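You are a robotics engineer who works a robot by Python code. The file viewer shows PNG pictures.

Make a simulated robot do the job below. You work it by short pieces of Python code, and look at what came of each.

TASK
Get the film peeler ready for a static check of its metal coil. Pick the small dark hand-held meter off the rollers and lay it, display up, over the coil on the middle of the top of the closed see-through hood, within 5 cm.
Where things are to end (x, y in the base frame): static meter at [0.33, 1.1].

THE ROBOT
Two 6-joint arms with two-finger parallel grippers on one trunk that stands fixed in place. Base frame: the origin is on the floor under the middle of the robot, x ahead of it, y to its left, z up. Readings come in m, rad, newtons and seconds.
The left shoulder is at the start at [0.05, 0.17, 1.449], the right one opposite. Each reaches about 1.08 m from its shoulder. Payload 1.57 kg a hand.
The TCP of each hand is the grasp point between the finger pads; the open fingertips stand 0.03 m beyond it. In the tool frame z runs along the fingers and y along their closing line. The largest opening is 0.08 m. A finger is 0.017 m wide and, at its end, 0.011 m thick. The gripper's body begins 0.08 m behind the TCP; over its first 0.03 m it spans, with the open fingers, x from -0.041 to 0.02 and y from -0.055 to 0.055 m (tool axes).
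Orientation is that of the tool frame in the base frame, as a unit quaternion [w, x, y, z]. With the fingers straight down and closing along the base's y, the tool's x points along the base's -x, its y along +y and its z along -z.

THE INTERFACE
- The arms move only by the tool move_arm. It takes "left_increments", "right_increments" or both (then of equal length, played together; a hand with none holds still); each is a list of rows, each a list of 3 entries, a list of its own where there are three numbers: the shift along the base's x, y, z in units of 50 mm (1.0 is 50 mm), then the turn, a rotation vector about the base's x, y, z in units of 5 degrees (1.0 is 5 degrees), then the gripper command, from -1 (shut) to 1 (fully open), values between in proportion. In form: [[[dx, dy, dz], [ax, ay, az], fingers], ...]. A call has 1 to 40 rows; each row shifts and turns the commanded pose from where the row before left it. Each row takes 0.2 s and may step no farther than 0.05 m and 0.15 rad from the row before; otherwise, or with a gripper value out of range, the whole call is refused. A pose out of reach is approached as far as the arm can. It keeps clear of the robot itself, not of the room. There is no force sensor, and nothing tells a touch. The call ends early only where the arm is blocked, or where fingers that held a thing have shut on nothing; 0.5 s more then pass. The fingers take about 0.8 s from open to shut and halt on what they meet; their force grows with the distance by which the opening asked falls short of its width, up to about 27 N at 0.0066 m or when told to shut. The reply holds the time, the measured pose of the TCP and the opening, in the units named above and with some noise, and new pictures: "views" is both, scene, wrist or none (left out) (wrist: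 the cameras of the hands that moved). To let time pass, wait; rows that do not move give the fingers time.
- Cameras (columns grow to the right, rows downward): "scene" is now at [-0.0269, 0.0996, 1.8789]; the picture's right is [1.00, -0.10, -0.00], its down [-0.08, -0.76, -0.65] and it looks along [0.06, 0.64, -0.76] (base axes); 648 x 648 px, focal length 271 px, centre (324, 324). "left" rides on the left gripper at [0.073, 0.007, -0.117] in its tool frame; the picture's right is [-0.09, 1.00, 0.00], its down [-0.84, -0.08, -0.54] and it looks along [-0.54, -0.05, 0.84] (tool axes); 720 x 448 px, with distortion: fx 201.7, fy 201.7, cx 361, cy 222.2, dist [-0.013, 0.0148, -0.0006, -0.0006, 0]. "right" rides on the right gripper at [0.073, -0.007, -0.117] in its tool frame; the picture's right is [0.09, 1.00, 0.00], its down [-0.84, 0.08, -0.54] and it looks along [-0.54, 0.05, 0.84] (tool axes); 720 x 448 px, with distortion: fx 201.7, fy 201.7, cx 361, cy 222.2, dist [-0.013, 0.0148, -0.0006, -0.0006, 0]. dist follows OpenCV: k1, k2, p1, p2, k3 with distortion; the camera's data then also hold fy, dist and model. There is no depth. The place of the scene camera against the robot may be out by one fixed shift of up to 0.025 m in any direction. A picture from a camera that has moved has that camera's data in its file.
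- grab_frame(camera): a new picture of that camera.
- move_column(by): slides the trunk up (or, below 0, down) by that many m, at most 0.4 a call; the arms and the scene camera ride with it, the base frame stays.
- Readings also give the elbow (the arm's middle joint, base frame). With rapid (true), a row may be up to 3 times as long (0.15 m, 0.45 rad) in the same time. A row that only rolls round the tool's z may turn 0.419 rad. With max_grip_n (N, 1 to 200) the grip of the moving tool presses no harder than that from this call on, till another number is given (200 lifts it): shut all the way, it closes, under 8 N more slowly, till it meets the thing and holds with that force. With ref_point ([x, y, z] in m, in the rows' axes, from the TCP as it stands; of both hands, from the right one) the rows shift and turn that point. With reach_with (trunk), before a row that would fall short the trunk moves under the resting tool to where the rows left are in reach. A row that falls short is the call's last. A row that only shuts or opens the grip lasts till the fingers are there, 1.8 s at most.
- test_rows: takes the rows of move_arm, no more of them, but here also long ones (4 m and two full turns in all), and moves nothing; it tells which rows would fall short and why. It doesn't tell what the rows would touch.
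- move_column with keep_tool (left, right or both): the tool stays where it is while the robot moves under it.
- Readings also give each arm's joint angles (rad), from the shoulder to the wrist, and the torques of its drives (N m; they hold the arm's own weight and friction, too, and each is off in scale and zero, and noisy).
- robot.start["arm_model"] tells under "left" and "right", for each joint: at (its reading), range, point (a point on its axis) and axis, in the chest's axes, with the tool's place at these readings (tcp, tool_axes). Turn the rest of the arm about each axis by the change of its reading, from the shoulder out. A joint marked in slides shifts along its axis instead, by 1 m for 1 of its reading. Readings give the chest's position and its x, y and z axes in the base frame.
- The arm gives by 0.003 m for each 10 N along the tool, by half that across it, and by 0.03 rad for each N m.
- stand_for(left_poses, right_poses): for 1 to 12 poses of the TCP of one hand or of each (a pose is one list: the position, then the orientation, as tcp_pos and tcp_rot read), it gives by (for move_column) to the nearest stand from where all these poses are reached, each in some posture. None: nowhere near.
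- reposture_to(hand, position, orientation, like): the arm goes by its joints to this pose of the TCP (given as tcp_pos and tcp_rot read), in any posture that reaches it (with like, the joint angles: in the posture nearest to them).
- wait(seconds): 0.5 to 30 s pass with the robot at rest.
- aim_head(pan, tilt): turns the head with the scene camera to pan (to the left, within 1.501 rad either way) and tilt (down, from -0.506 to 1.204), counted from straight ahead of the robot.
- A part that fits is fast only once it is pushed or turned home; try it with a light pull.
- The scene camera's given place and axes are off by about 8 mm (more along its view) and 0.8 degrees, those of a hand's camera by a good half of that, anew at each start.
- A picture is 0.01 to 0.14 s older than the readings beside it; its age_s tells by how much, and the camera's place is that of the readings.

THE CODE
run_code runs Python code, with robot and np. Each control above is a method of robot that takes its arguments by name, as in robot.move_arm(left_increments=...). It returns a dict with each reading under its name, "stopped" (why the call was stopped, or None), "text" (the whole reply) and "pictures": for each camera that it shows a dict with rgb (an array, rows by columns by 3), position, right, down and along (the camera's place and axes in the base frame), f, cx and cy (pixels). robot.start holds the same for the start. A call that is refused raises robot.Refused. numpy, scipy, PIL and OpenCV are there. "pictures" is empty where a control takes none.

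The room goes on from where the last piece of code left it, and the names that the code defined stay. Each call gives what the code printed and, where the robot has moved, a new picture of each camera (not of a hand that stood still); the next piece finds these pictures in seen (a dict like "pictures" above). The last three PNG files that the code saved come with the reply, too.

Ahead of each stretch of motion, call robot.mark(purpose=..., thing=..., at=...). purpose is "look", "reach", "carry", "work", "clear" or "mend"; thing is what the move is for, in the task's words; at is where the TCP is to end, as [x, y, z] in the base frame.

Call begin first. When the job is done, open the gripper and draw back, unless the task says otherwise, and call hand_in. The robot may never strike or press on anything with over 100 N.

Request:
begin()

```text
The code runs in /workdir/runs/start0.
time_s: 0.0
left_tcp_pos: [0.793, 0.1694, 1.2271]
left_tcp_rot: [-0.001, -0.001, 1.0, 0.0]
left_opening: 0.0802
left_joint angles: [0.0, 0.0, 0.152, 0.19, 0.0, -1.571, 0.0]
left_joint torques: [-0.06, -0.01, -0.07, -0.28, 0.01, -0.01, 0.0]
left_elbow: [0.6912, 0.1712, 1.4476]
right_tcp_pos: [0.793, -0.1698, 1.2259]
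right_tcp_rot: [-0.001, 0.0, 1.0, 0.0]
right_opening: 0.0801
right_joint angles: [0.0, 0.0, 0.152, 0.188, 0.0, -1.571, 0.0]
right_joint torques: [-0.03, 0.03, -0.04, -0.07, 0.0, -0.04, -0.01]
right_elbow: [0.6904, -0.1682, 1.4512]
trunk travel left (down, up): [-0.954, 0.016]
chest position: [0.0021, 0.0002, 1.4478]
chest axes: [[1.0, 0.0, -0.0018], [0.0, 1.0, 0.0], [0.0018, 0.0, 1.0]]
head pan, tilt: [1.473, 0.869]
at 0 s; pictures: scene, right, left
```

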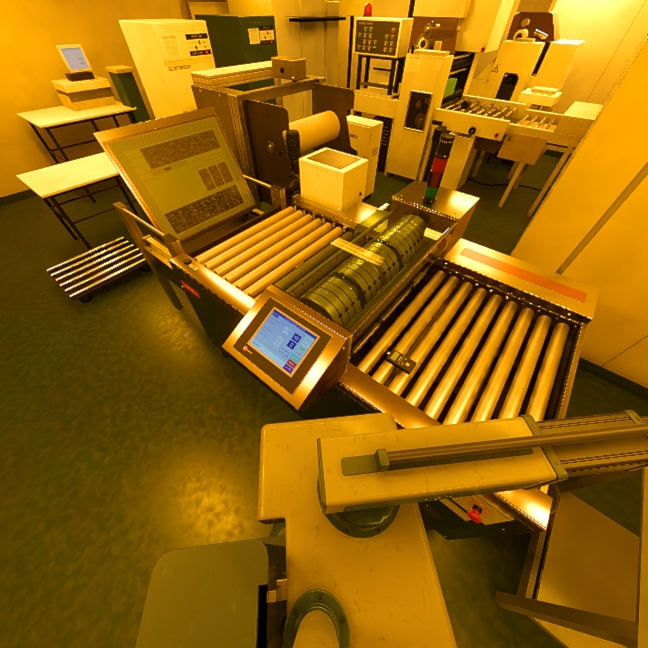

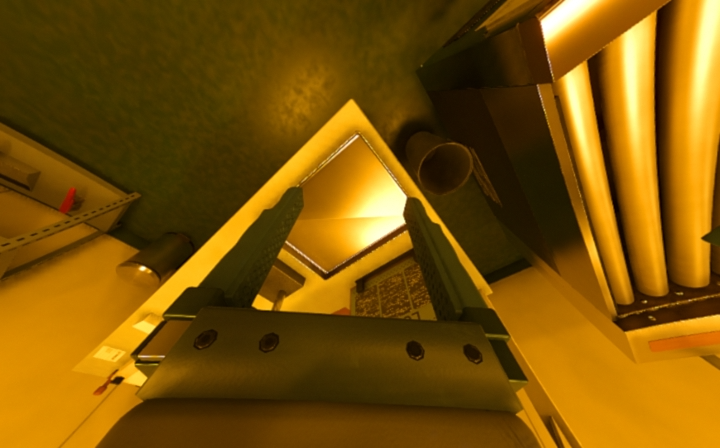

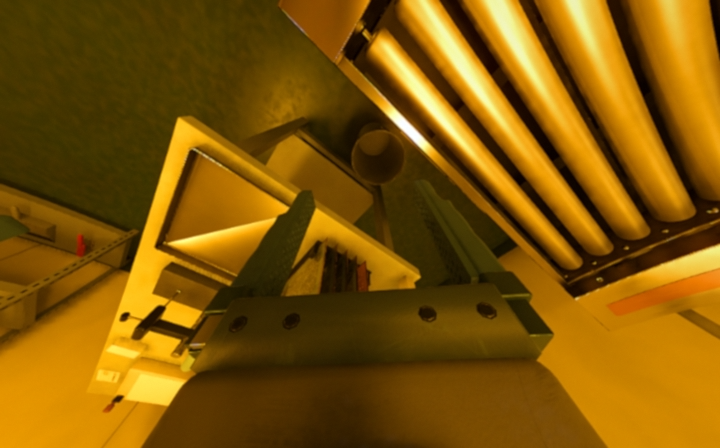

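```python
from PIL import Image
import json
s=robot.start
print(s.keys())
print(s['arm_model'])
p=s['pictures']['scene']
for k,v in p.items():
    if k!='rgb': print(k,v)
im=Image.fromarray(p['rgb'])
im.crop((280,160,520,420)).resize((1200,1300),Image.LANCZOS).save('a.png')
im.crop((370,330,440,390)).resize((1120,960),Image.BICUBIC).save('b.png')
```

```text
dict_keys(['stopped', 'text', 'time_s', 'left_tcp_pos', 'left_tcp_rot', 'left_opening', 'left_joint angles', 'left_joint torques', 'left_elbow', 'right_tcp_pos', 'right_tcp_rot', 'right_opening', 'right_joint angles', 'right_joint torques', 'right_elbow', 'trunk travel left (down, up)', 'chest position', 'chest axes', 'head pan, tilt', 'pictures', 'arm_model'])
{'left': {'at': [0.0, 0.0, 0.15184, 0.18972, 0.0, -1.5701, 0.0], 'range': [[-1.8675, 1.8675], [0.0, 0.0], [0.0, 0.24435], [0.0, 0.24435], [-2.86234, 2.86234], [-2.00713, 2.00713], [-3.00197, 3.00197]], 'point': [[0.0476, 0.17, -0.1092], [0.0474, 0.17, 0.0008], [0.4793, 0.17, 0.0016], [0.6889, 0.17, 0.0019], [0.6889, 0.17, 0.0019], [0.7889, 0.17, 0.0021], [0.7891, 0.17, -0.0629]], 'axis': [[-0.0018, 0.0, 1.0], [0.0, 0.0, 0.0], [1.0, 0.0, 0.0018], [1.0, 0.0, 0.0018], [-1.0, 0.0, -0.0018], [0.0, -1.0, -0.0001], [-0.0025, -0.0001, 1.0]], 'slides': [False, False, True, True, False, False, False], 'tcp': [0.7895, 0.17, -0.2179], 'tool_axes': [[-1.0, 0.0, -0.0025], [0.0, 1.0, 0.0001], [0.0025, 0.0001, -1.0]]}, 'right': {'at': [0.0, 0.00017, 0.15254, 0.18884, 0.0, -1.5701, 0.0], 'range': [[-1.8675, 1.8675], [0.0, 0.0], [0.0, 0.24435], [0.0, 0.24435], [-2.86234, 2.86234], [-2.00713, 2.00713], [-3.00197, 3.00197]], 'point': [[0.0476, -0.17, -0.1092], [0.0474, -0.17, 0.0008], [0.48, -0.17, 0.0016], [0.6889, -0.17, 0.0019], [0.6889, -0.17, 0.0019], [0.7889, -0.17, 0.0021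], [0.7891, -0.17, -0.0629]], 'axis': [[0.0018, 0.0, -1.0], [0.0, 0.0, 0.0], [1.0, 0.0, 0.0018], [1.0, 0.0, 0.0018], [1.0, 0.0, 0.0018], [0.0, -1.0, 0.0001], [0.0025, -0.0001, -1.0]], 'slides': [False, False, True, True, False, False, False], 'tcp': [0.7895, -0.17, -0.2179], 'tool_axes': [[-1.0, 0.0, -0.0025], [0.0, 1.0, -0.0001], [0.0025, -0.0001, -1.0]]}}
position [-0.0269  0.0996  1.8789]
right [ 0.9952 -0.0977 -0.0018]
down [-0.0757 -0.7598 -0.6457]
along [ 0.0617  0.6428 -0.7636]
f 270.8
cx 324.0
cy 324.0
age_s 0.1
at 0 s; pictures: a.png, b.png
```

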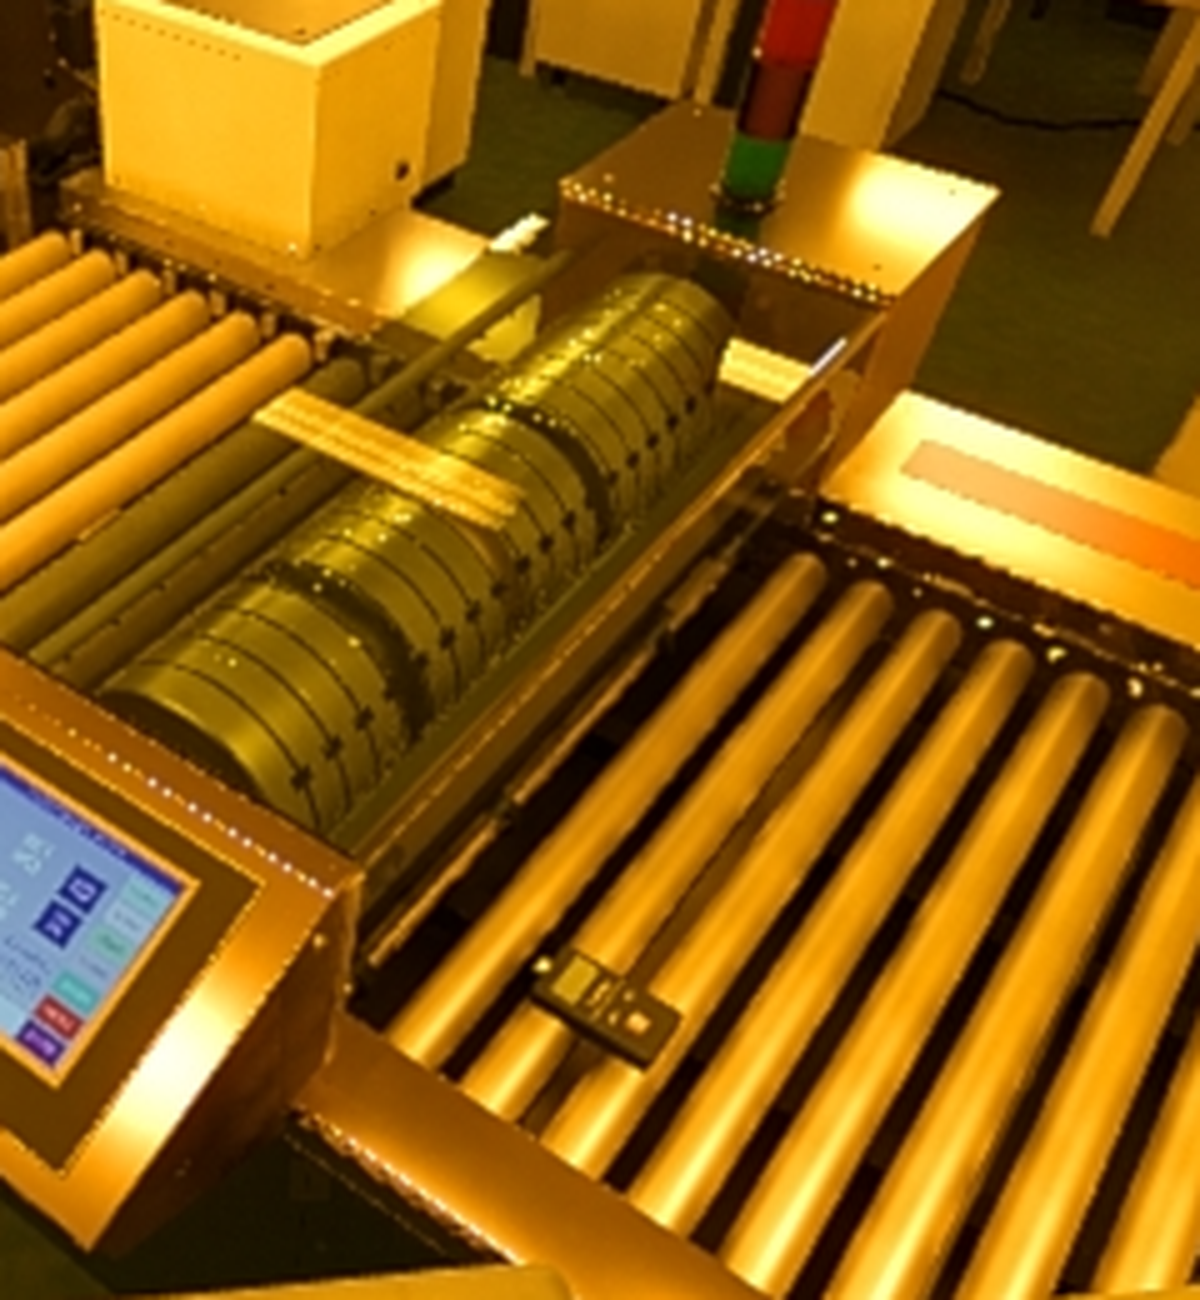

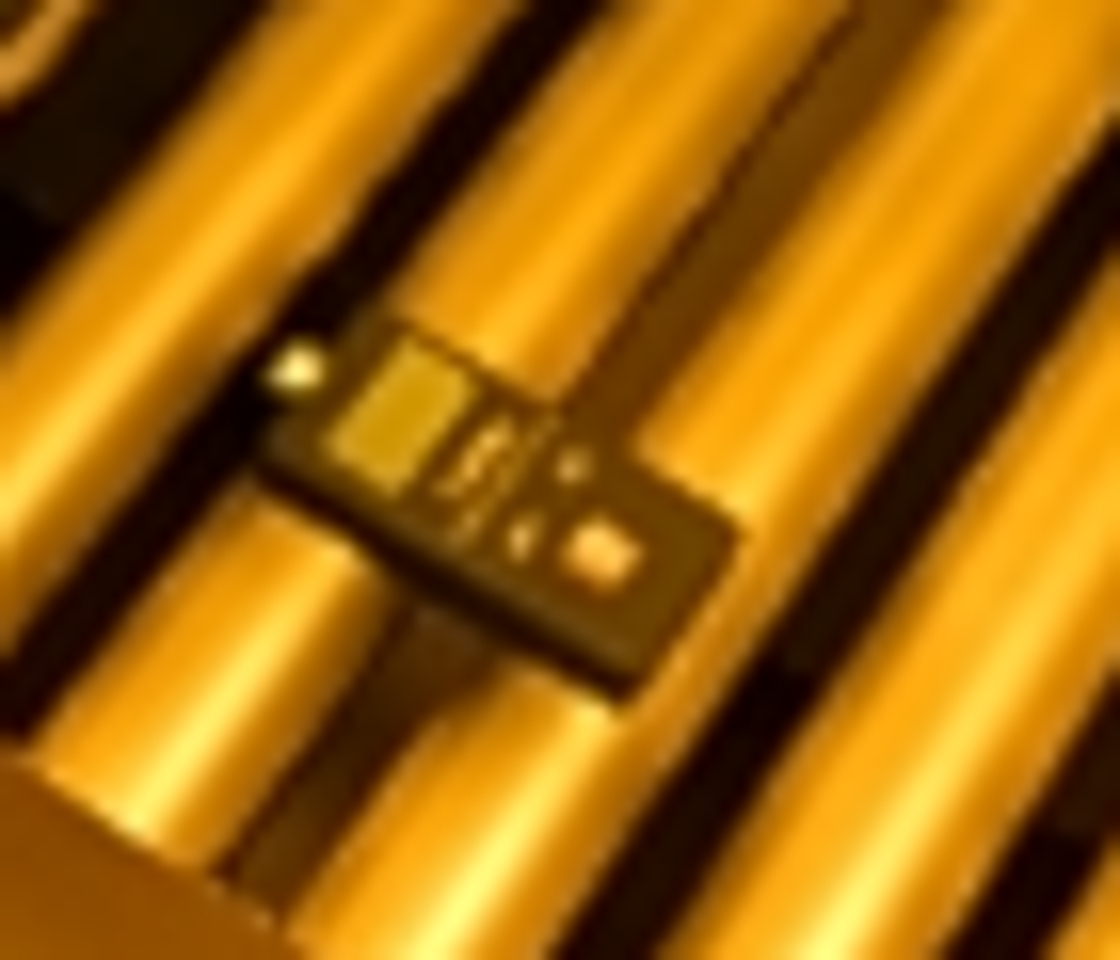

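```python
import cv2
from scipy.spatial.transform import Rotation as Rot
P0=s['pictures']
for c in ['left','right']:
    print({k:v for k,v in P0[c].items() if k!='rgb'})
def ray(p,u,v):
    if 'dist' in p:
        K=np.array([[p['f'],0,p['cx']],[0,p.get('fy',p['f']),p['cy']],[0,0,1]])
        x,y=cv2.undistortPoints(np.array([[[u,v]]],float),K,np.array(p['dist'],float))[0,0]
    else:
        x,y=(u-p['cx'])/p['f'],(v-p['cy'])/p['f']
    d=x*np.array(p['right'])+y*np.array(p['down'])+np.array(p['along'])
    return np.array(p['position'],float),d/np.linalg.norm(d)
def atz(p,u,v,z):
    o,d=ray(p,u,v); return o+d*(z-o[2])/d[2]
def proj(p,X):
    X=np.array(X,float)-np.array(p['position'])
    c=np.array([X@np.array(p['right']),X@np.array(p['down']),X@np.array(p['along'])])
    K=np.array([[p['f'],0,p['cx']],[0,p.get('fy',p['f']),p['cy']],[0,0,1]])
    return cv2.projectPoints(c[None],np.zeros(3),np.zeros(3),K,np.array(p.get('dist',[0]*5),float))[0][0,0]
def tri(*obs):
    A=np.zeros((3,3));b=np.zeros(3);R=[]
    for p,u,v in obs:
        o,d=ray(p,u,v);M=np.eye(3)-np.outer(d,d);A+=M;b+=M@o;R.append((o,M))
    X=np.linalg.solve(A,b)
    return X,[round(float(np.linalg.norm(M@(X-o))),4) for o,M in R]
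from PIL import ImageDraw
def zoom(p,box,k,name,step=10,pts=()):
    im=Image.fromarray(p['rgb']).crop(box).resize(((box[2]-box[0])*k,(box[3]-box[1])*k),Image.BICUBIC)
    d=ImageDraw.Draw(im)
    for x in range((box[0]//step+1)*step,box[2],step):
        X=(x-box[0]+.5)*k; d.line([X,0,X,8],fill=(0,255,255)); d.text((X+2,8),str(x),fill=(0,255,255))
    for y in range((box[1]//step+1)*step,box[3],step):
        Y=(y-box[1]+.5)*k; d.line([0,Y,8,Y],fill=(0,255,255)); d.text((10,Y-5),str(y),fill=(0,255,255))
    for u,v in pts:
        X=(u-box[0]+.5)*k;Y=(v-box[1]+.5)*k; d.ellipse([X-4,Y-4,X+4,Y+4],outline=(0,255,255),width=2)
    im.save(name)
zoom(P0['scene'],(440,220,640,560),4,'a.png',20)
zoom(P0['left'],(260,0,720,360),3,'b.png',20)
zoom(P0['right'],(400,0,720,400),3,'c.png',20)
```

```text
{'position': array([0.7209, 0.1774, 1.3437]), 'right': array([9.160e-02, 9.958e-01, 5.000e-04]), 'down': array([ 0.8381, -0.0774,  0.54  ]), 'along': array([ 0.5378, -0.049 , -0.8416]), 'f': 201.7, 'cx': 361.0, 'cy': 222.2, 'fy': 201.7, 'dist': array([-0.013 ,  0.0148, -0.0006, -0.0006,  0.    ]), 'model': 'radial', 'age_s': 0.094}
{'position': array([ 0.7211, -0.1757,  1.3445]), 'right': array([-9.170e-02,  9.958e-01,  7.000e-04]), 'down': array([0.8376, 0.0767, 0.5408]), 'along': array([ 0.5385,  0.0501, -0.8411]), 'f': 201.7, 'cx': 361.0, 'cy': 222.2, 'fy': 201.7, 'dist': array([-0.013 ,  0.0148, -0.0006, -0.0006,  0.    ]), 'model': 'radial', 'age_s': 0.1}
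at 0 s; pictures: a.png, b.png, c.png
```

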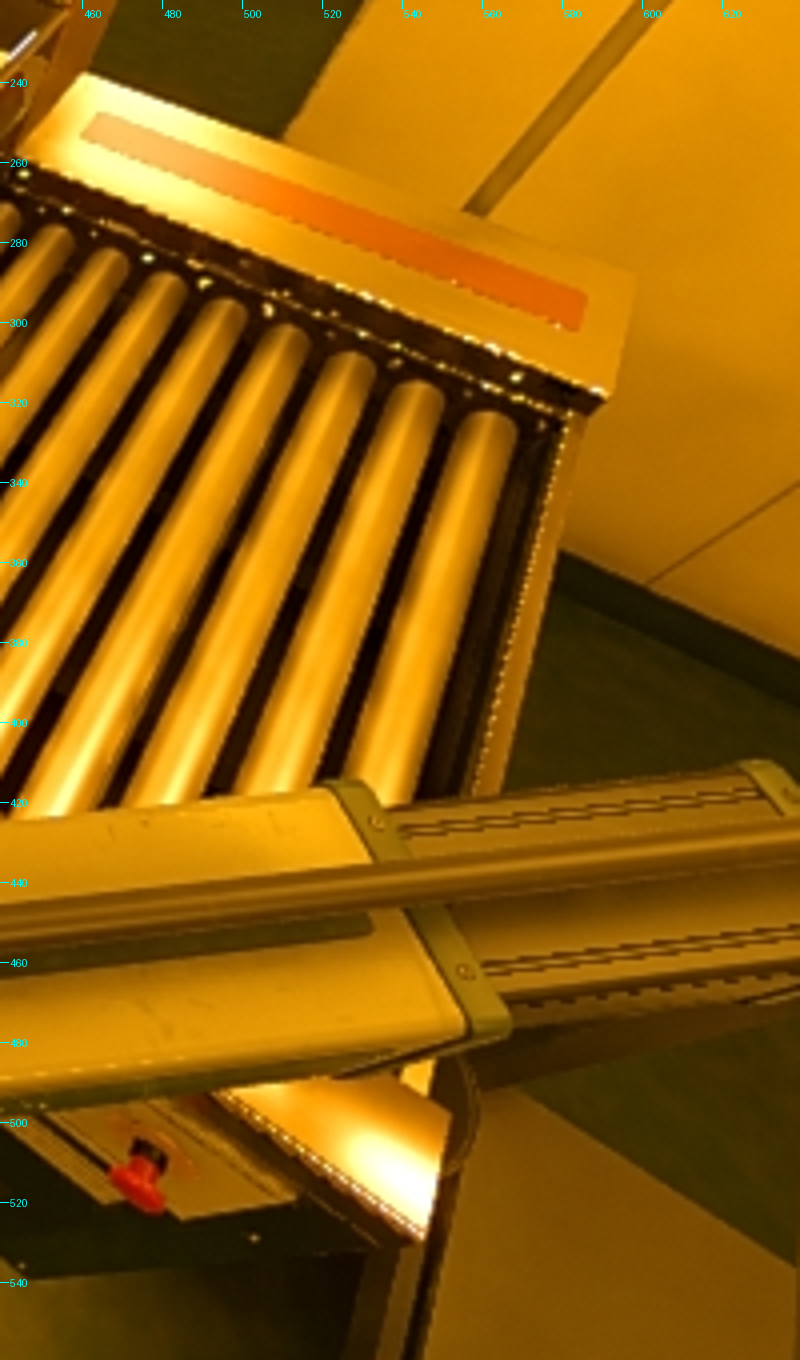

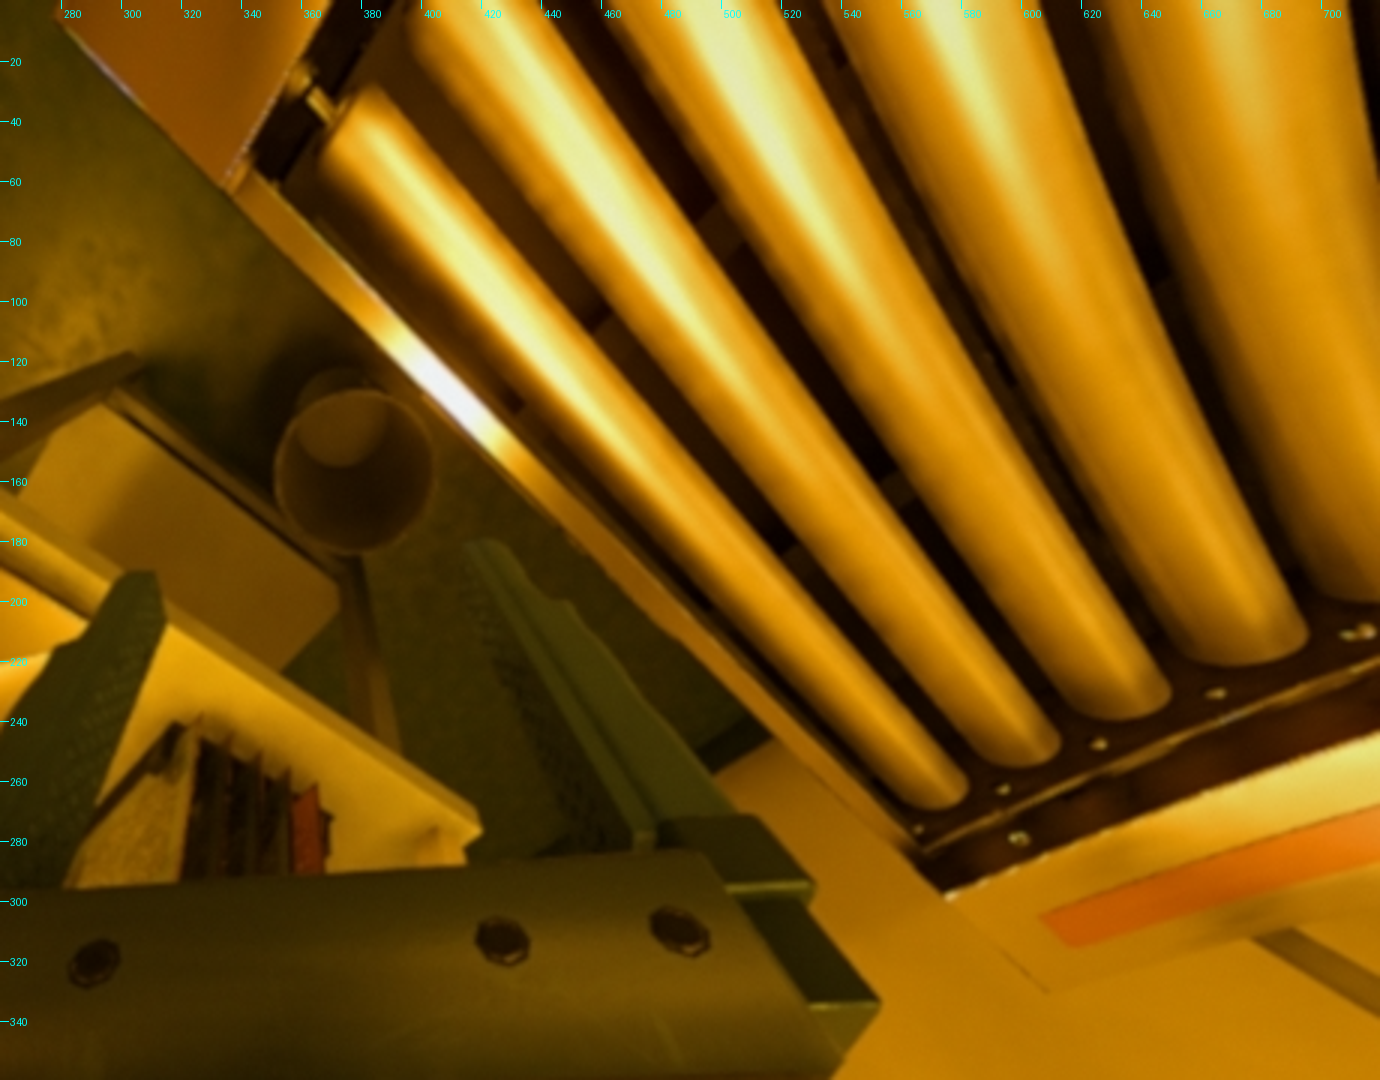

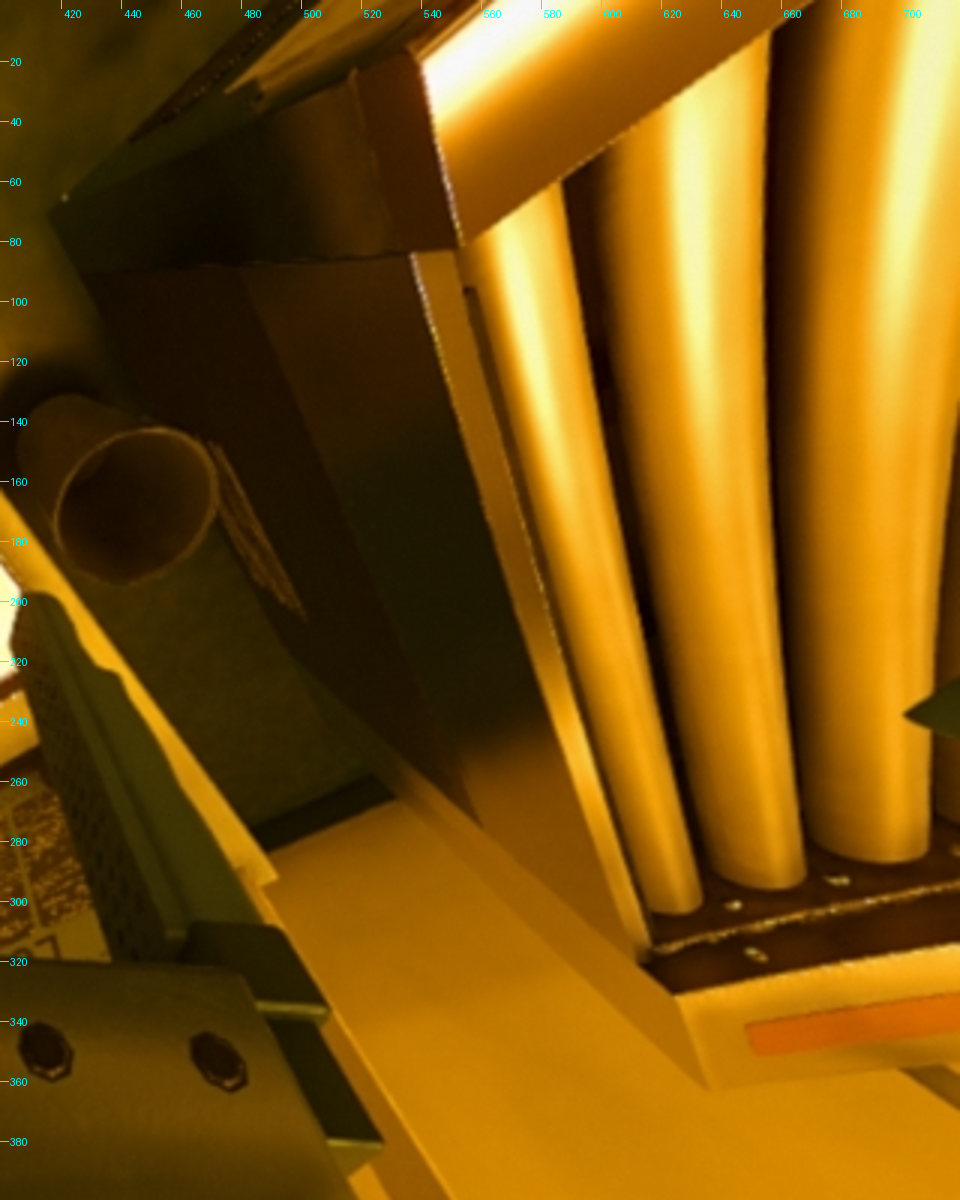

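```python
S,L,R=P0['scene'],P0['left'],P0['right']
print('far rail near corner',tri((S,591,318.5),(L,575,298.5),(R,625,331.5)))
print('far rail far corner',tri((S,598,287.5),(L,609,330),(R,636,362)))
print('label1',tri((S,584,302),(L,606,305),(R,648,341)))
print('label2',tri((S,586,293),(L,618,315.5),(R,652,351.5)))
print('near rail outer',tri((S,545.5,529),(L,279,5),(R,539,17)))
print('near rail inner',tri((S,551.5,497.5),(L,334,62),(R,553.5,81)))
print('roller end top',tri((S,562,322),(L,573,269),(R,626,304)))
print('roller2 end top',tri((S,544,314.5),(L,602,255),(R,657,295.5)))
print('screw',tri((S,568,313.5),(L,599,279),(R,651.5,317.5)))
for z in [.9,.93,.95,.97,1.0]:
    print(z,[atz(S,u,v,z).round(3) for u,v in [(394,349.5),(416,363),(409,372),(385.5,358)]])
for z in np.arange(1.0,1.3,.03): print(round(z,2),proj(S,[.33,1.1,z]))
zoom(S,(270,170,490,390),6,'a.png',10)
```

```text
far rail near corner (array([1.34791321, 0.82775482, 0.91854037]), [0.0245, 0.006, 0.0203])
far rail far corner (array([1.54496911, 1.0275812 , 0.91838814]), [0.0242, 0.0059, 0.0205])
label1 (array([1.38494402, 0.93118288, 0.92259053]), [0.0225, 0.0039, 0.02])
label2 (array([1.44125353, 0.99023061, 0.92536814]), [0.0243, 0.0031, 0.0217])
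near rail outer (array([0.60363486, 0.07991923, 0.92094406]), [0.0112, 0.0116, 0.0028])
near rail inner (array([0.67262729, 0.1499915 , 0.91761883]), [0.0116, 0.013, 0.0049])
roller end top (array([1.29997895, 0.88081927, 0.83626805]), [0.0271, 0.0132, 0.0229])
roller2 end top (array([1.24359047, 0.94397927, 0.83268427]), [0.0263, 0.0113, 0.0228])
screw (array([1.2847629 , 0.88615203, 0.89781016]), [0.0229, 0.0048, 0.0204])
0.9 [array([0.343, 0.748, 0.9  ]), array([0.417, 0.671, 0.9  ]), array([0.375, 0.632, 0.9  ]), array([0.295, 0.708, 0.9  ])]
0.93 [array([0.332, 0.728, 0.93 ]), array([0.404, 0.653, 0.93 ]), array([0.363, 0.615, 0.93 ]), array([0.285, 0.689, 0.93 ])]
0.95 [array([0.324, 0.714, 0.95 ]), array([0.395, 0.642, 0.95 ]), array([0.354, 0.604, 0.95 ]), array([0.279, 0.677, 0.95 ])]
0.97 [array([0.317, 0.701, 0.97 ]), array([0.385, 0.63 , 0.97 ]), array([0.346, 0.594, 0.97 ]), array([0.272, 0.664, 0.97 ])]
1.0 [array([0.305, 0.681, 1.   ]), array([0.372, 0.612, 1.   ]), array([0.334, 0.577, 1.   ]), array([0.262, 0.646, 1.   ])]
1.0 [376.49585845 279.49197675]
1.03 [377.40041478 274.72134806]
1.06 [378.33708788 269.78133558]
1.09 [379.30761915 264.66275518]
1.12 [380.3138782  259.35574652]
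1.15 [381.35787487 253.84970971]
1.18 [382.44177264 248.1332346 ]
1.21 [383.56790357 242.19402184]
1.24 [384.73878507 236.01879462]
1.27 [385.9571387 229.5931995]
1.3 [387.22591124 222.90169508]
at 0 s; pictures: a.png
```

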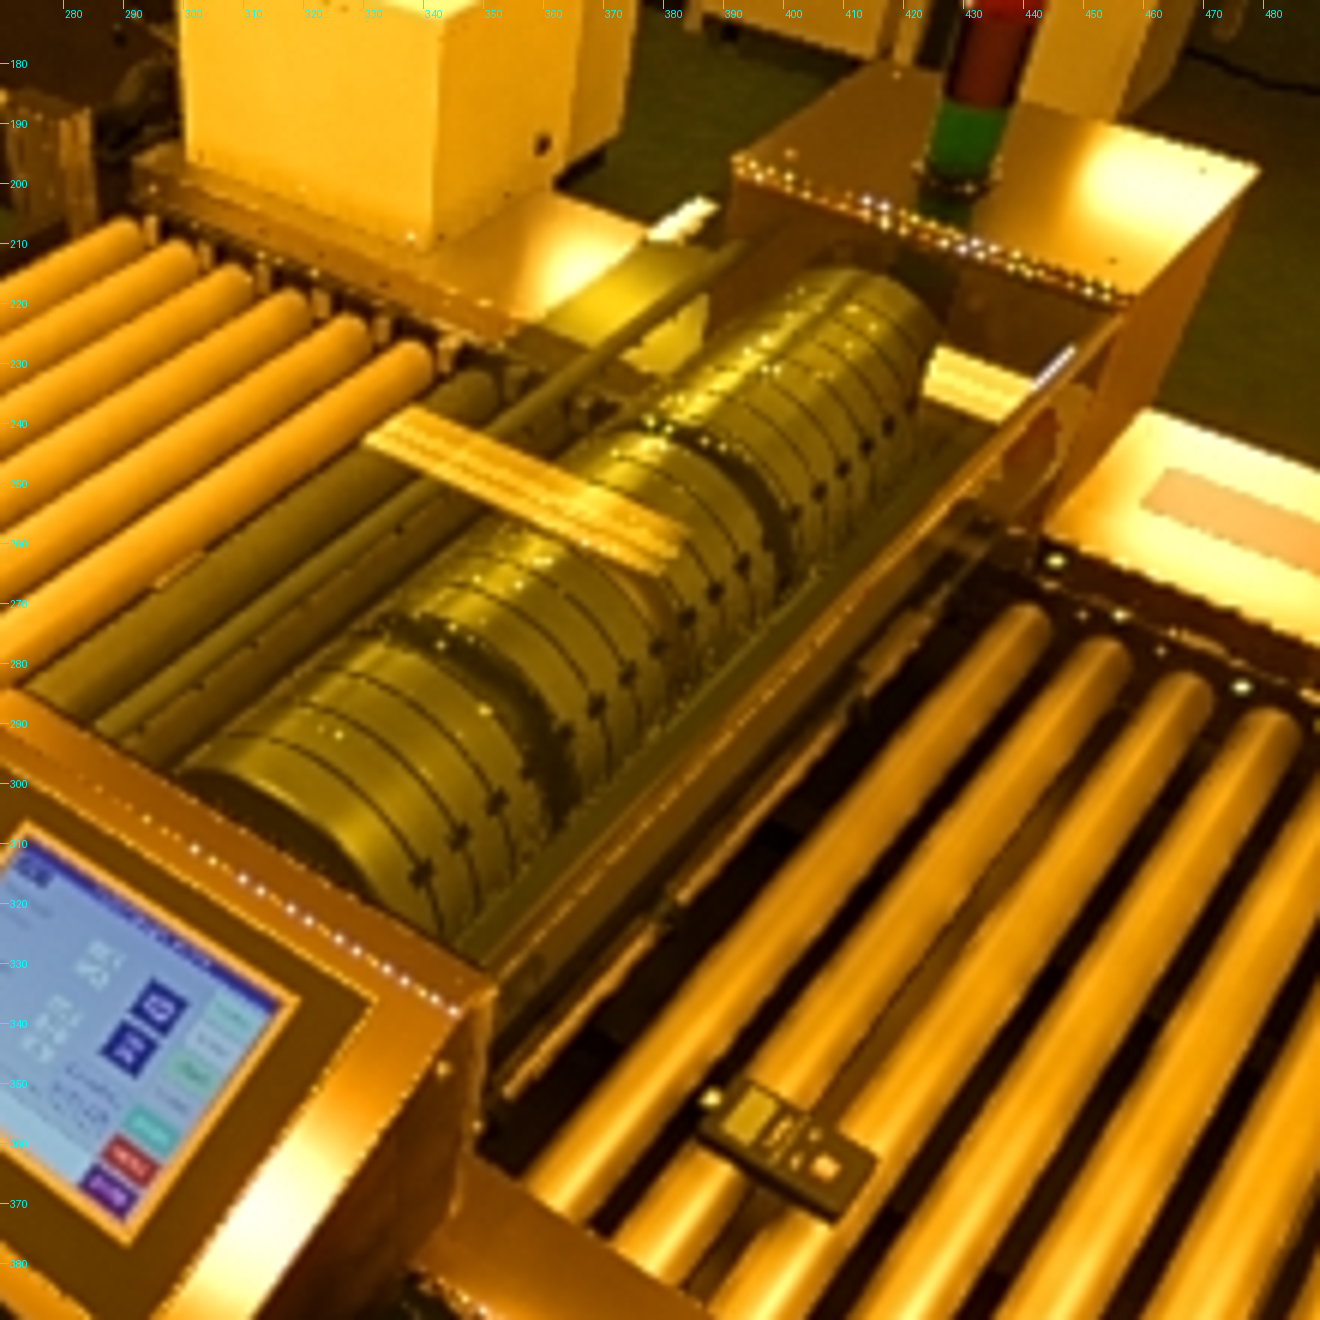

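```python
zoom(R,(200,80,520,340),4,'a.png',20)
zoom(L,(80,90,440,420),4,'b.png',20)
print('table corner',tri((R,352,99),(L,180,117)))
print('tray corner',tri((R,357,133),(L,192,148)))
print('table corner2',tri((R,491,292),(L,420,275)))
A=np.array([1,1,0])/2**.5;B=np.array([-1,1,0])/2**.5
def ata(p,u,v,a):
    o,d=ray(p,u,v); X=o+d*(a-o@A)/(d@A); return X.round(3),round(X@B,3)
for uv in [(458,219),(391,196),(443,257),(591,318.5)]: print(uv,ata(S,*uv,1.538))
for uv in [(351,334),(347,362),(272,284),(551.5,497.5)]: print(uv,ata(S,*uv,0.582))
print(atz(S,298,410,.92),atz(S,222,345,.92))
print('plate',atz(S,262,424,1.33),atz(S,392,413,1.33),atz(S,258,519,1.33))
```

```text
table corner (array([ 0.73135749, -0.19190725,  0.88216027]), [0.0016, 0.0016])
tray corner (array([ 0.78675496, -0.17708301,  0.91212534]), [0.0021, 0.0021])
table corner2 (array([1.24917585, 0.32512106, 0.88503225]), [0.0093, 0.0093])
(458, 219) (array([0.806, 1.369, 1.145]), np.float64(0.398))
(391, 196) (array([0.52 , 1.655, 1.149]), np.float64(0.803))
(443, 257) (array([0.807, 1.368, 0.905]), np.float64(0.397))
(591, 318.5) (array([1.34 , 0.835, 0.894]), np.float64(-0.357))
(351, 334) (array([0.129, 0.694, 1.104]), np.float64(0.4))
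(347, 362) (array([0.126, 0.697, 0.913]), np.float64(0.403))
(272, 284) (array([-0.162,  0.985,  1.114]), np.float64(0.811))
(551.5, 497.5) (array([0.663, 0.16 , 0.921]), np.float64(-0.356))
[-0.08421851  0.50641761  0.92      ] [-0.40317827  0.83166988  0.92      ]
plate [-0.13327172  0.31035936  1.33      ] [0.13430868 0.30681762 1.33      ] [-0.13209376  0.1530044   1.33      ]
at 0 s; pictures: a.png, b.png
```

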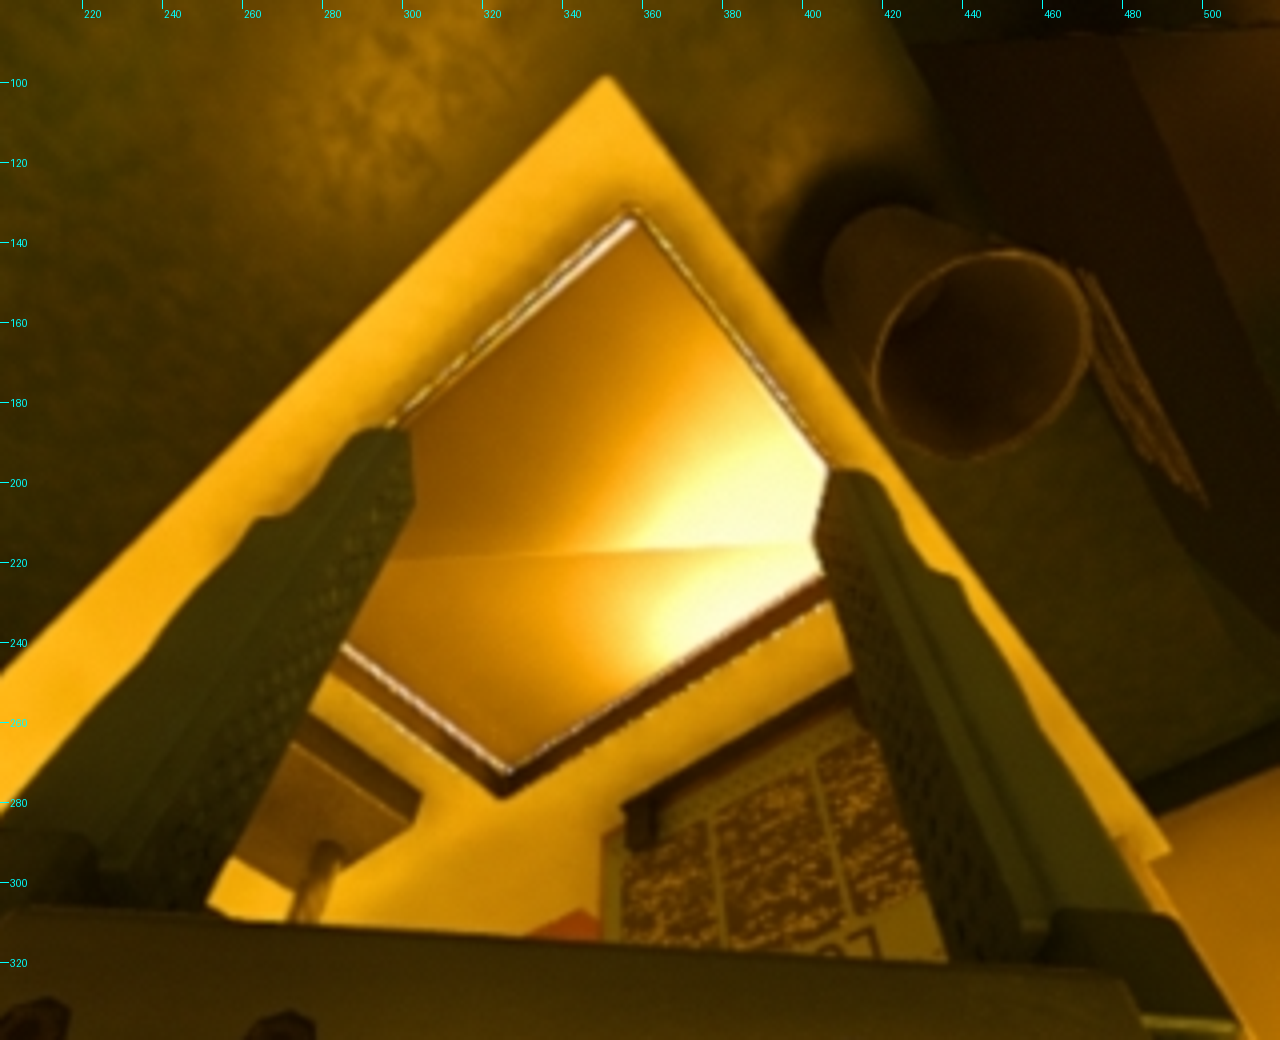

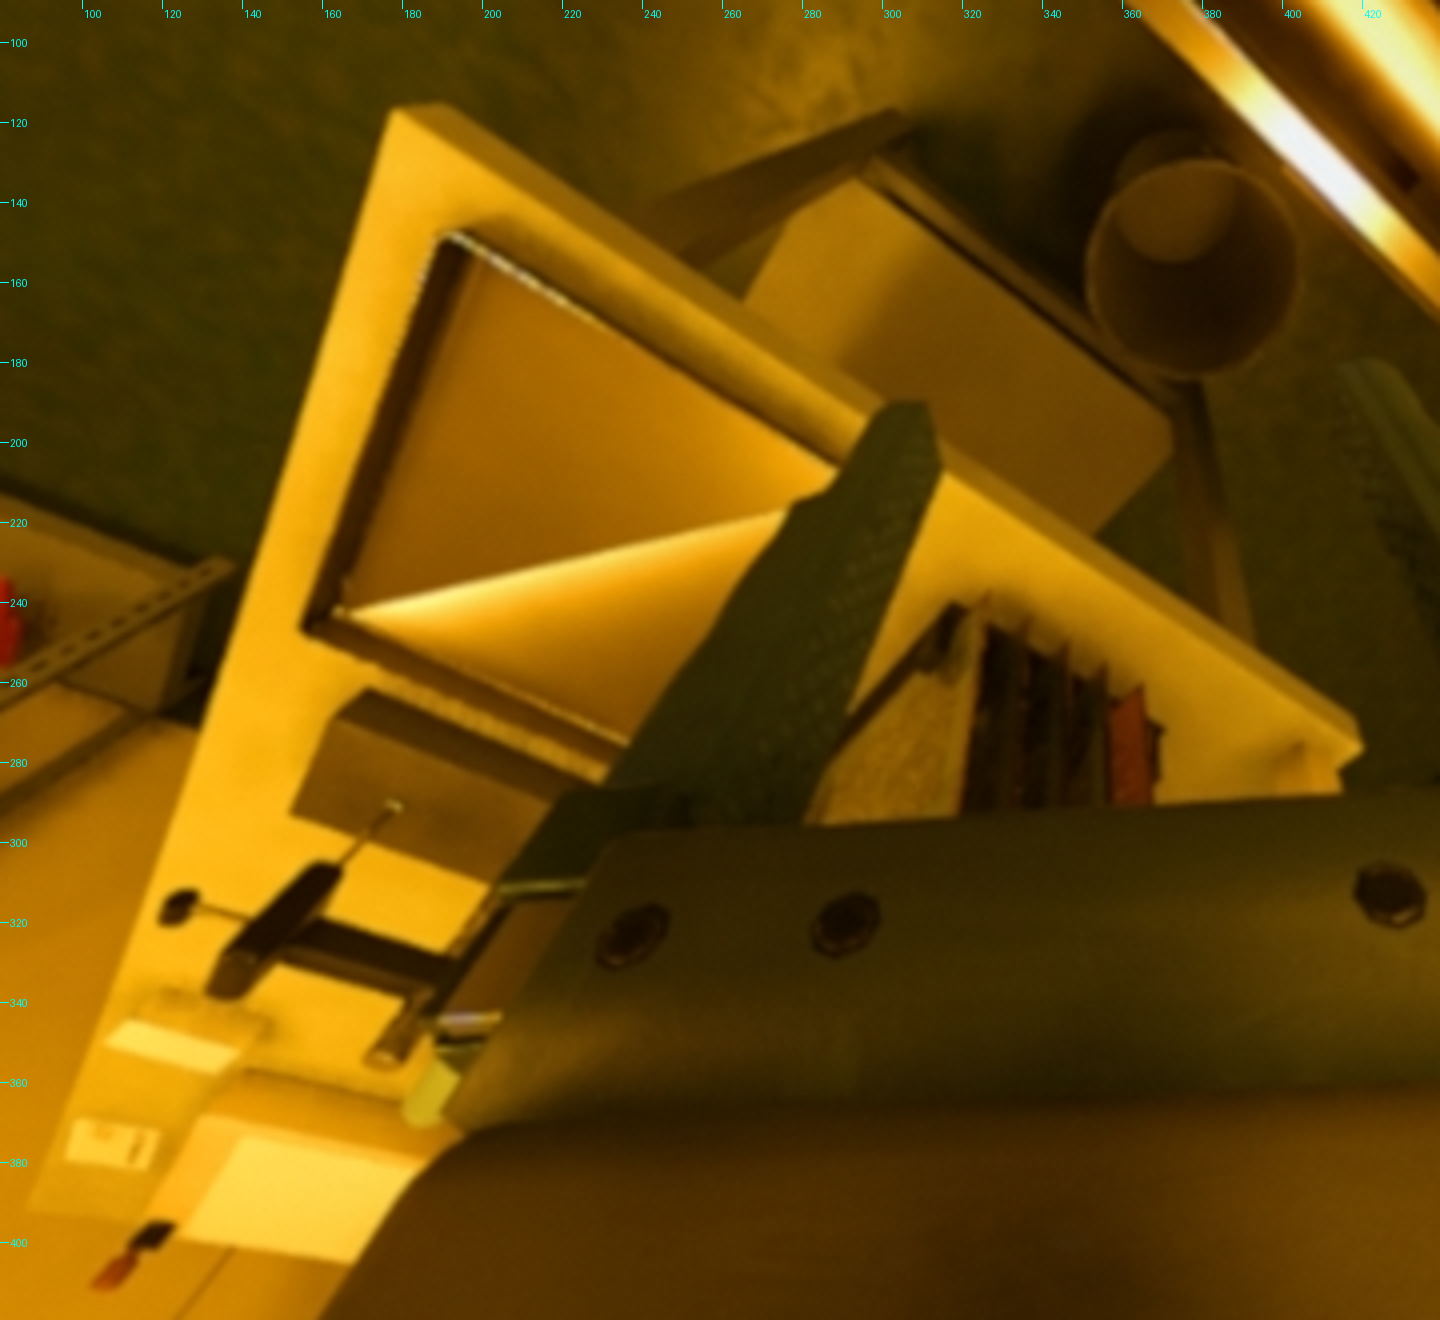

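```python
def Rtool(az,tilt):
    az,t=np.radians(az),np.radians(tilt)
    f=np.array([np.cos(az),np.sin(az),0]);up=np.array([0,0,1.])
    z=np.sin(t)*f-np.cos(t)*up; x=-np.cos(t)*f-np.sin(t)*up
    return Rot.from_matrix(np.c_[x,np.cross(z,x),z])
def q(R_): v=R_.as_quat(); return [float(v[3]),*map(float,v[:3])]
def fromq(w): return Rot.from_quat([*w[1:],w[0]])
def rows(poses,g):
    out=[]
    for i in range(1,len(poses)):
        dp=(np.array(poses[i][0])-np.array(poses[i-1][0]))/.05
        dr=np.degrees((poses[i][1]*poses[i-1][1].inv()).as_rotvec())/5
        out.append([dp.tolist(),dr.tolist(),float(g if np.isscalar(g) else g[i-1])])
    return out
def ease(n,r=.25):
    t=(np.arange(n)+.5)/n; v=np.minimum(1,np.minimum(t,1-t)/r); return np.r_[0,np.cumsum(v)]/v.sum()
for z in [.86,.875,.89]:
    c=np.array([atz(S,u,v,z) for u,v in [(393.5,348.5),(416,363),(409,372),(385.5,357.5)]]); print(z,c.mean(0).round(3),(c@A).round(3),(c@B).round(3))
for t in [0,15,20,23,27,30]:
    print(t,robot.stand_for(left_poses=[[.327,1.091,1.16]+q(Rtool(73,t))])['text'])
print(robot.stand_for(left_poses=[[.373,.70,.885]+q(Rtool(135,27))])['text'])
p0=np.array(s['left_tcp_pos']);p1=np.array([.375,.697,p0[2]])
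u=ease(23)
PL=[(p0+(p1-p0)*k+[0,0,.22*(1-np.cos(np.radians(27*k)))],Rtool(135*k,27*k)) for k in u]
rl=rows(PL,1)
r0=np.array(s['right_tcp_pos'])
rr=rows([(r0+np.array([-.21,0,0])*k,Rtool(0,0)) for k in u],1)
print(max(np.linalg.norm(r[0]) for r in rl),max(np.radians(5*np.linalg.norm(r[1])) for r in rl))
print(robot.test_rows(left_increments=rl,right_increments=rr)['text'])
print(robot.test_rows(left_increments=rl+[[[0,0,-.2],[0,0,0],1]]*12)['text'])
```

```text
0.86 [0.373 0.716 0.86 ] [0.804 0.799 0.739 0.739] [0.299 0.183 0.185 0.301]
0.875 [0.367 0.707 0.875] [0.793 0.788 0.729 0.729] [0.295 0.182 0.184 0.298]
0.89 [0.362 0.697 0.89 ] [0.782 0.777 0.718 0.718] [0.292 0.18  0.182 0.295]
0 by: None
15 by: None
20 by: None
23 by: None
27 by: None
30 by: None
by: None
0.7811553460824918 0.1392041432393501
every row is in reach
left hand would fall short: row 24, 25, 26, 27, 28, 29, 30, 31, 32, 33, 34, 35 (row 24: the arm can't take that pose from this posture; short by 0.01 m and 0.0 rad; no clear posture reaches the last pose from here; with reach_with the robot looks for a place from which the rows are in reach)
at 0 s; pictures: scene
```

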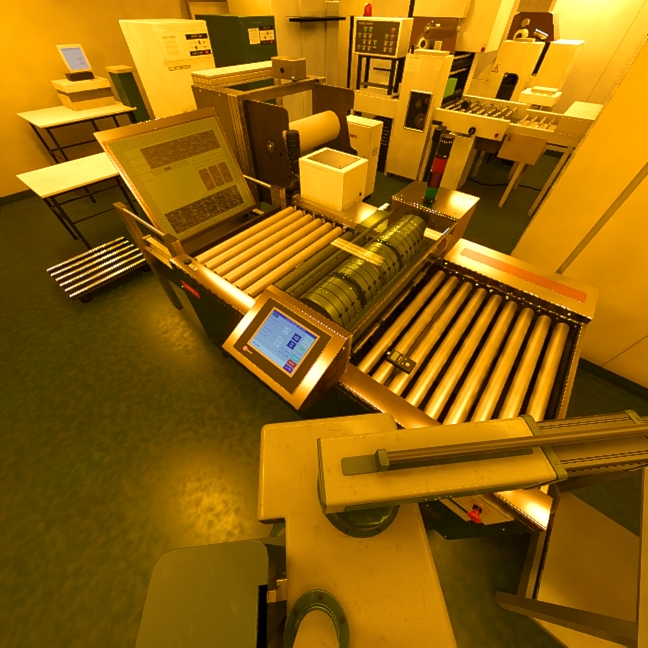

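```python
for t in [15,20,23,27,30]:
    z=p0[2]+.22*(1-np.cos(np.radians(t)))
    print(t,robot.stand_for(left_poses=[[.327,1.091,z]+q(Rtool(73,t))])['text'], robot.stand_for(left_poses=[[.327,1.091,z-.1]+q(Rtool(73,t))])['text'])
z=PL[-1][0][2]
print(robot.stand_for(left_poses=[[.373,.70,z]+q(Rtool(135,27))])['text'])
for dz in [.2,.3,.35,.36,.37,.38,.4]: print(dz,robot.stand_for(left_poses=[[.373,.70,z-dz]+q(Rtool(135,27))])['text'])
for tgt in [[.327,1.091],[.335,1.11],[.34,1.12]]:
    p2=np.array(tgt+[z])
    P2=[(PL[-1][0]+(p2-PL[-1][0])*k,Rtool(135-62*k,27)) for k in ease(14)]
    print(tgt,robot.test_rows(left_increments=rl+rows(P2,1))['text'])
```

```text
15 by: None by: None
20 by: None by: None
23 by: None by: None
27 by: None by: None
30 by: None by: None
by: None
0.2 by: None
0.3 by: None
0.35 by: None
0.36 by: None
0.37 by: None
0.38 by: None
0.4 by: None
[0.327, 1.091] every row is in reach
[0.335, 1.11] left hand would fall short: row 36, 37 (row 36: joint 2, 3 at its end (1 is at the shoulder); short by 0.006 m and 0.017 rad; no clear posture reaches the last pose from here; with reach_with the robot looks for a place from which the rows are in reach)
[0.34, 1.12] left hand would fall short: row 36, 37 (row 36: joint 2, 3 at its end (1 is at the shoulder); short by 0.017 m and 0.035 rad; no clear posture reaches the last pose from here; with reach_with the robot looks for a place from which the rows are in reach)
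at 0 s; pictures: scene
```

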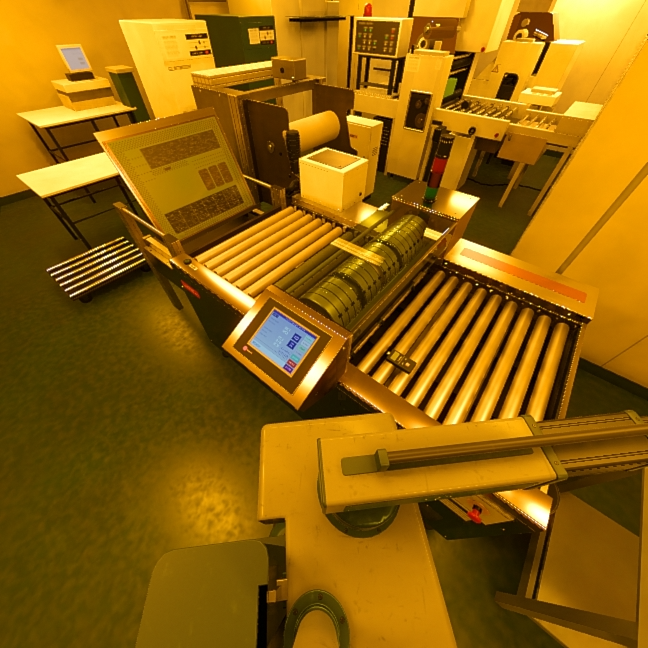

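```python
robot.mark(purpose='reach',thing='static meter',at=[.375,.697,.885])
r1=robot.move_arm(left_increments=rl,right_increments=rr,views='both')
print(r1['text'])
```

```text
time_s: 5.8
left_tcp_pos: [0.3747, 0.698, 1.252]
left_tcp_rot: [-0.089, 0.898, -0.374, -0.216]
left_opening: 0.0802
left_joint angles: [0.859, 0.0, 0.086, 0.117, -0.471, -1.538, 1.504]
left_joint torques: [0.4, -0.01, -0.11, 0.12, -0.41, 0.07, -0.01]
left_elbow: [0.3799, 0.549, 1.4476]
right_tcp_pos: [0.5832, -0.1685, 1.2281]
right_tcp_rot: [-0.001, 0.0, 1.0, 0.0]
right_opening: 0.0801
right_joint angles: [-0.002, 0.0, 0.049, 0.084, 0.0, -1.573, 0.002]
right_joint torques: [0.04, 0.03, -0.12, -0.03, -0.02, -0.03, -0.01]
right_elbow: [0.4823, -0.1706, 1.4495]
left joints allow a turn about the tool's z of: [4.363, -1.396]
right joints allow a turn about the tool's z of: [2.967, -2.967]
trunk travel left (down, up): [-0.954, 0.016]
chest position: [-0.0005, 0.001, 1.4483]
chest axes: [[1.0, 0.0, -0.0009], [0.0, 1.0, -0.0007], [0.0009, 0.0007, 1.0]]
head pan, tilt: [1.473, 0.869]
at 6 s; pictures: scene, right, left
```

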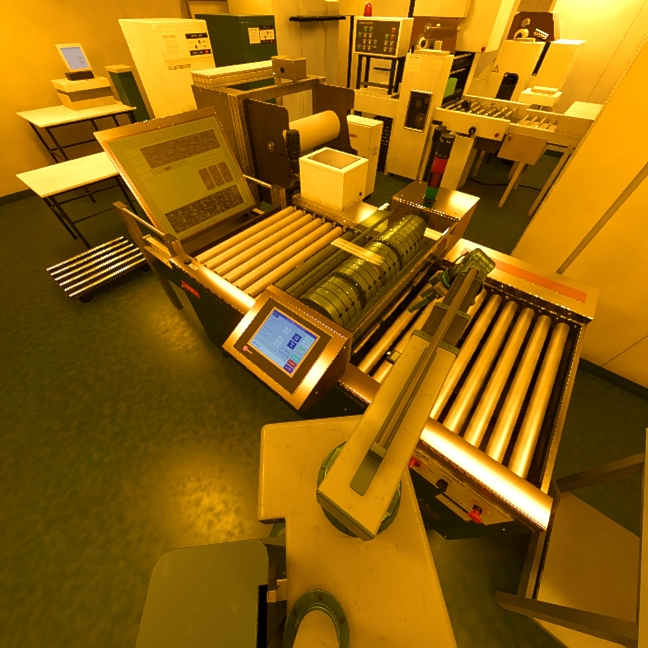

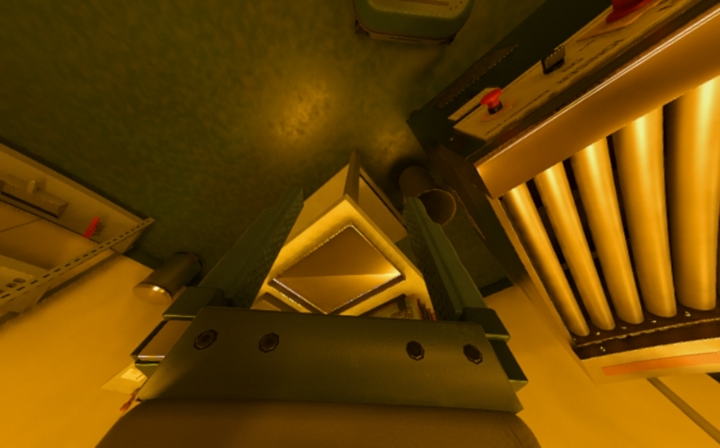

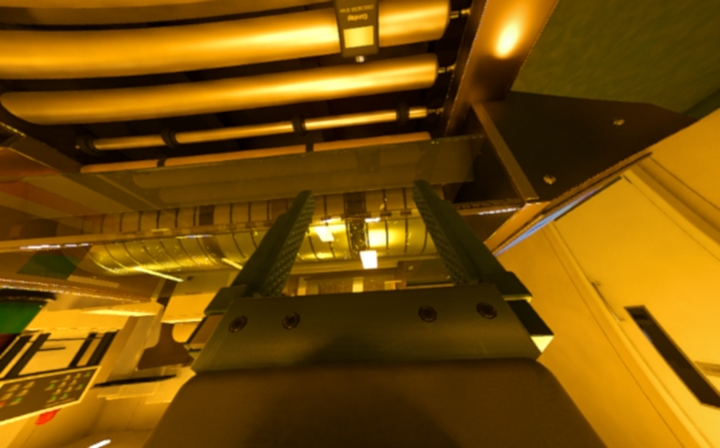

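```python
L1,S1,R1=seen['left'],seen['scene'],seen['right']
zoom(L1,(310,0,410,80),12,'a.png',5)
zoom(L1,(400,60,640,280),6,'b.png',10)
zoom(L1,(0,110,300,350),5,'c.png',10)
```

```text
at 6 s; pictures: a.png, b.png, c.png
```

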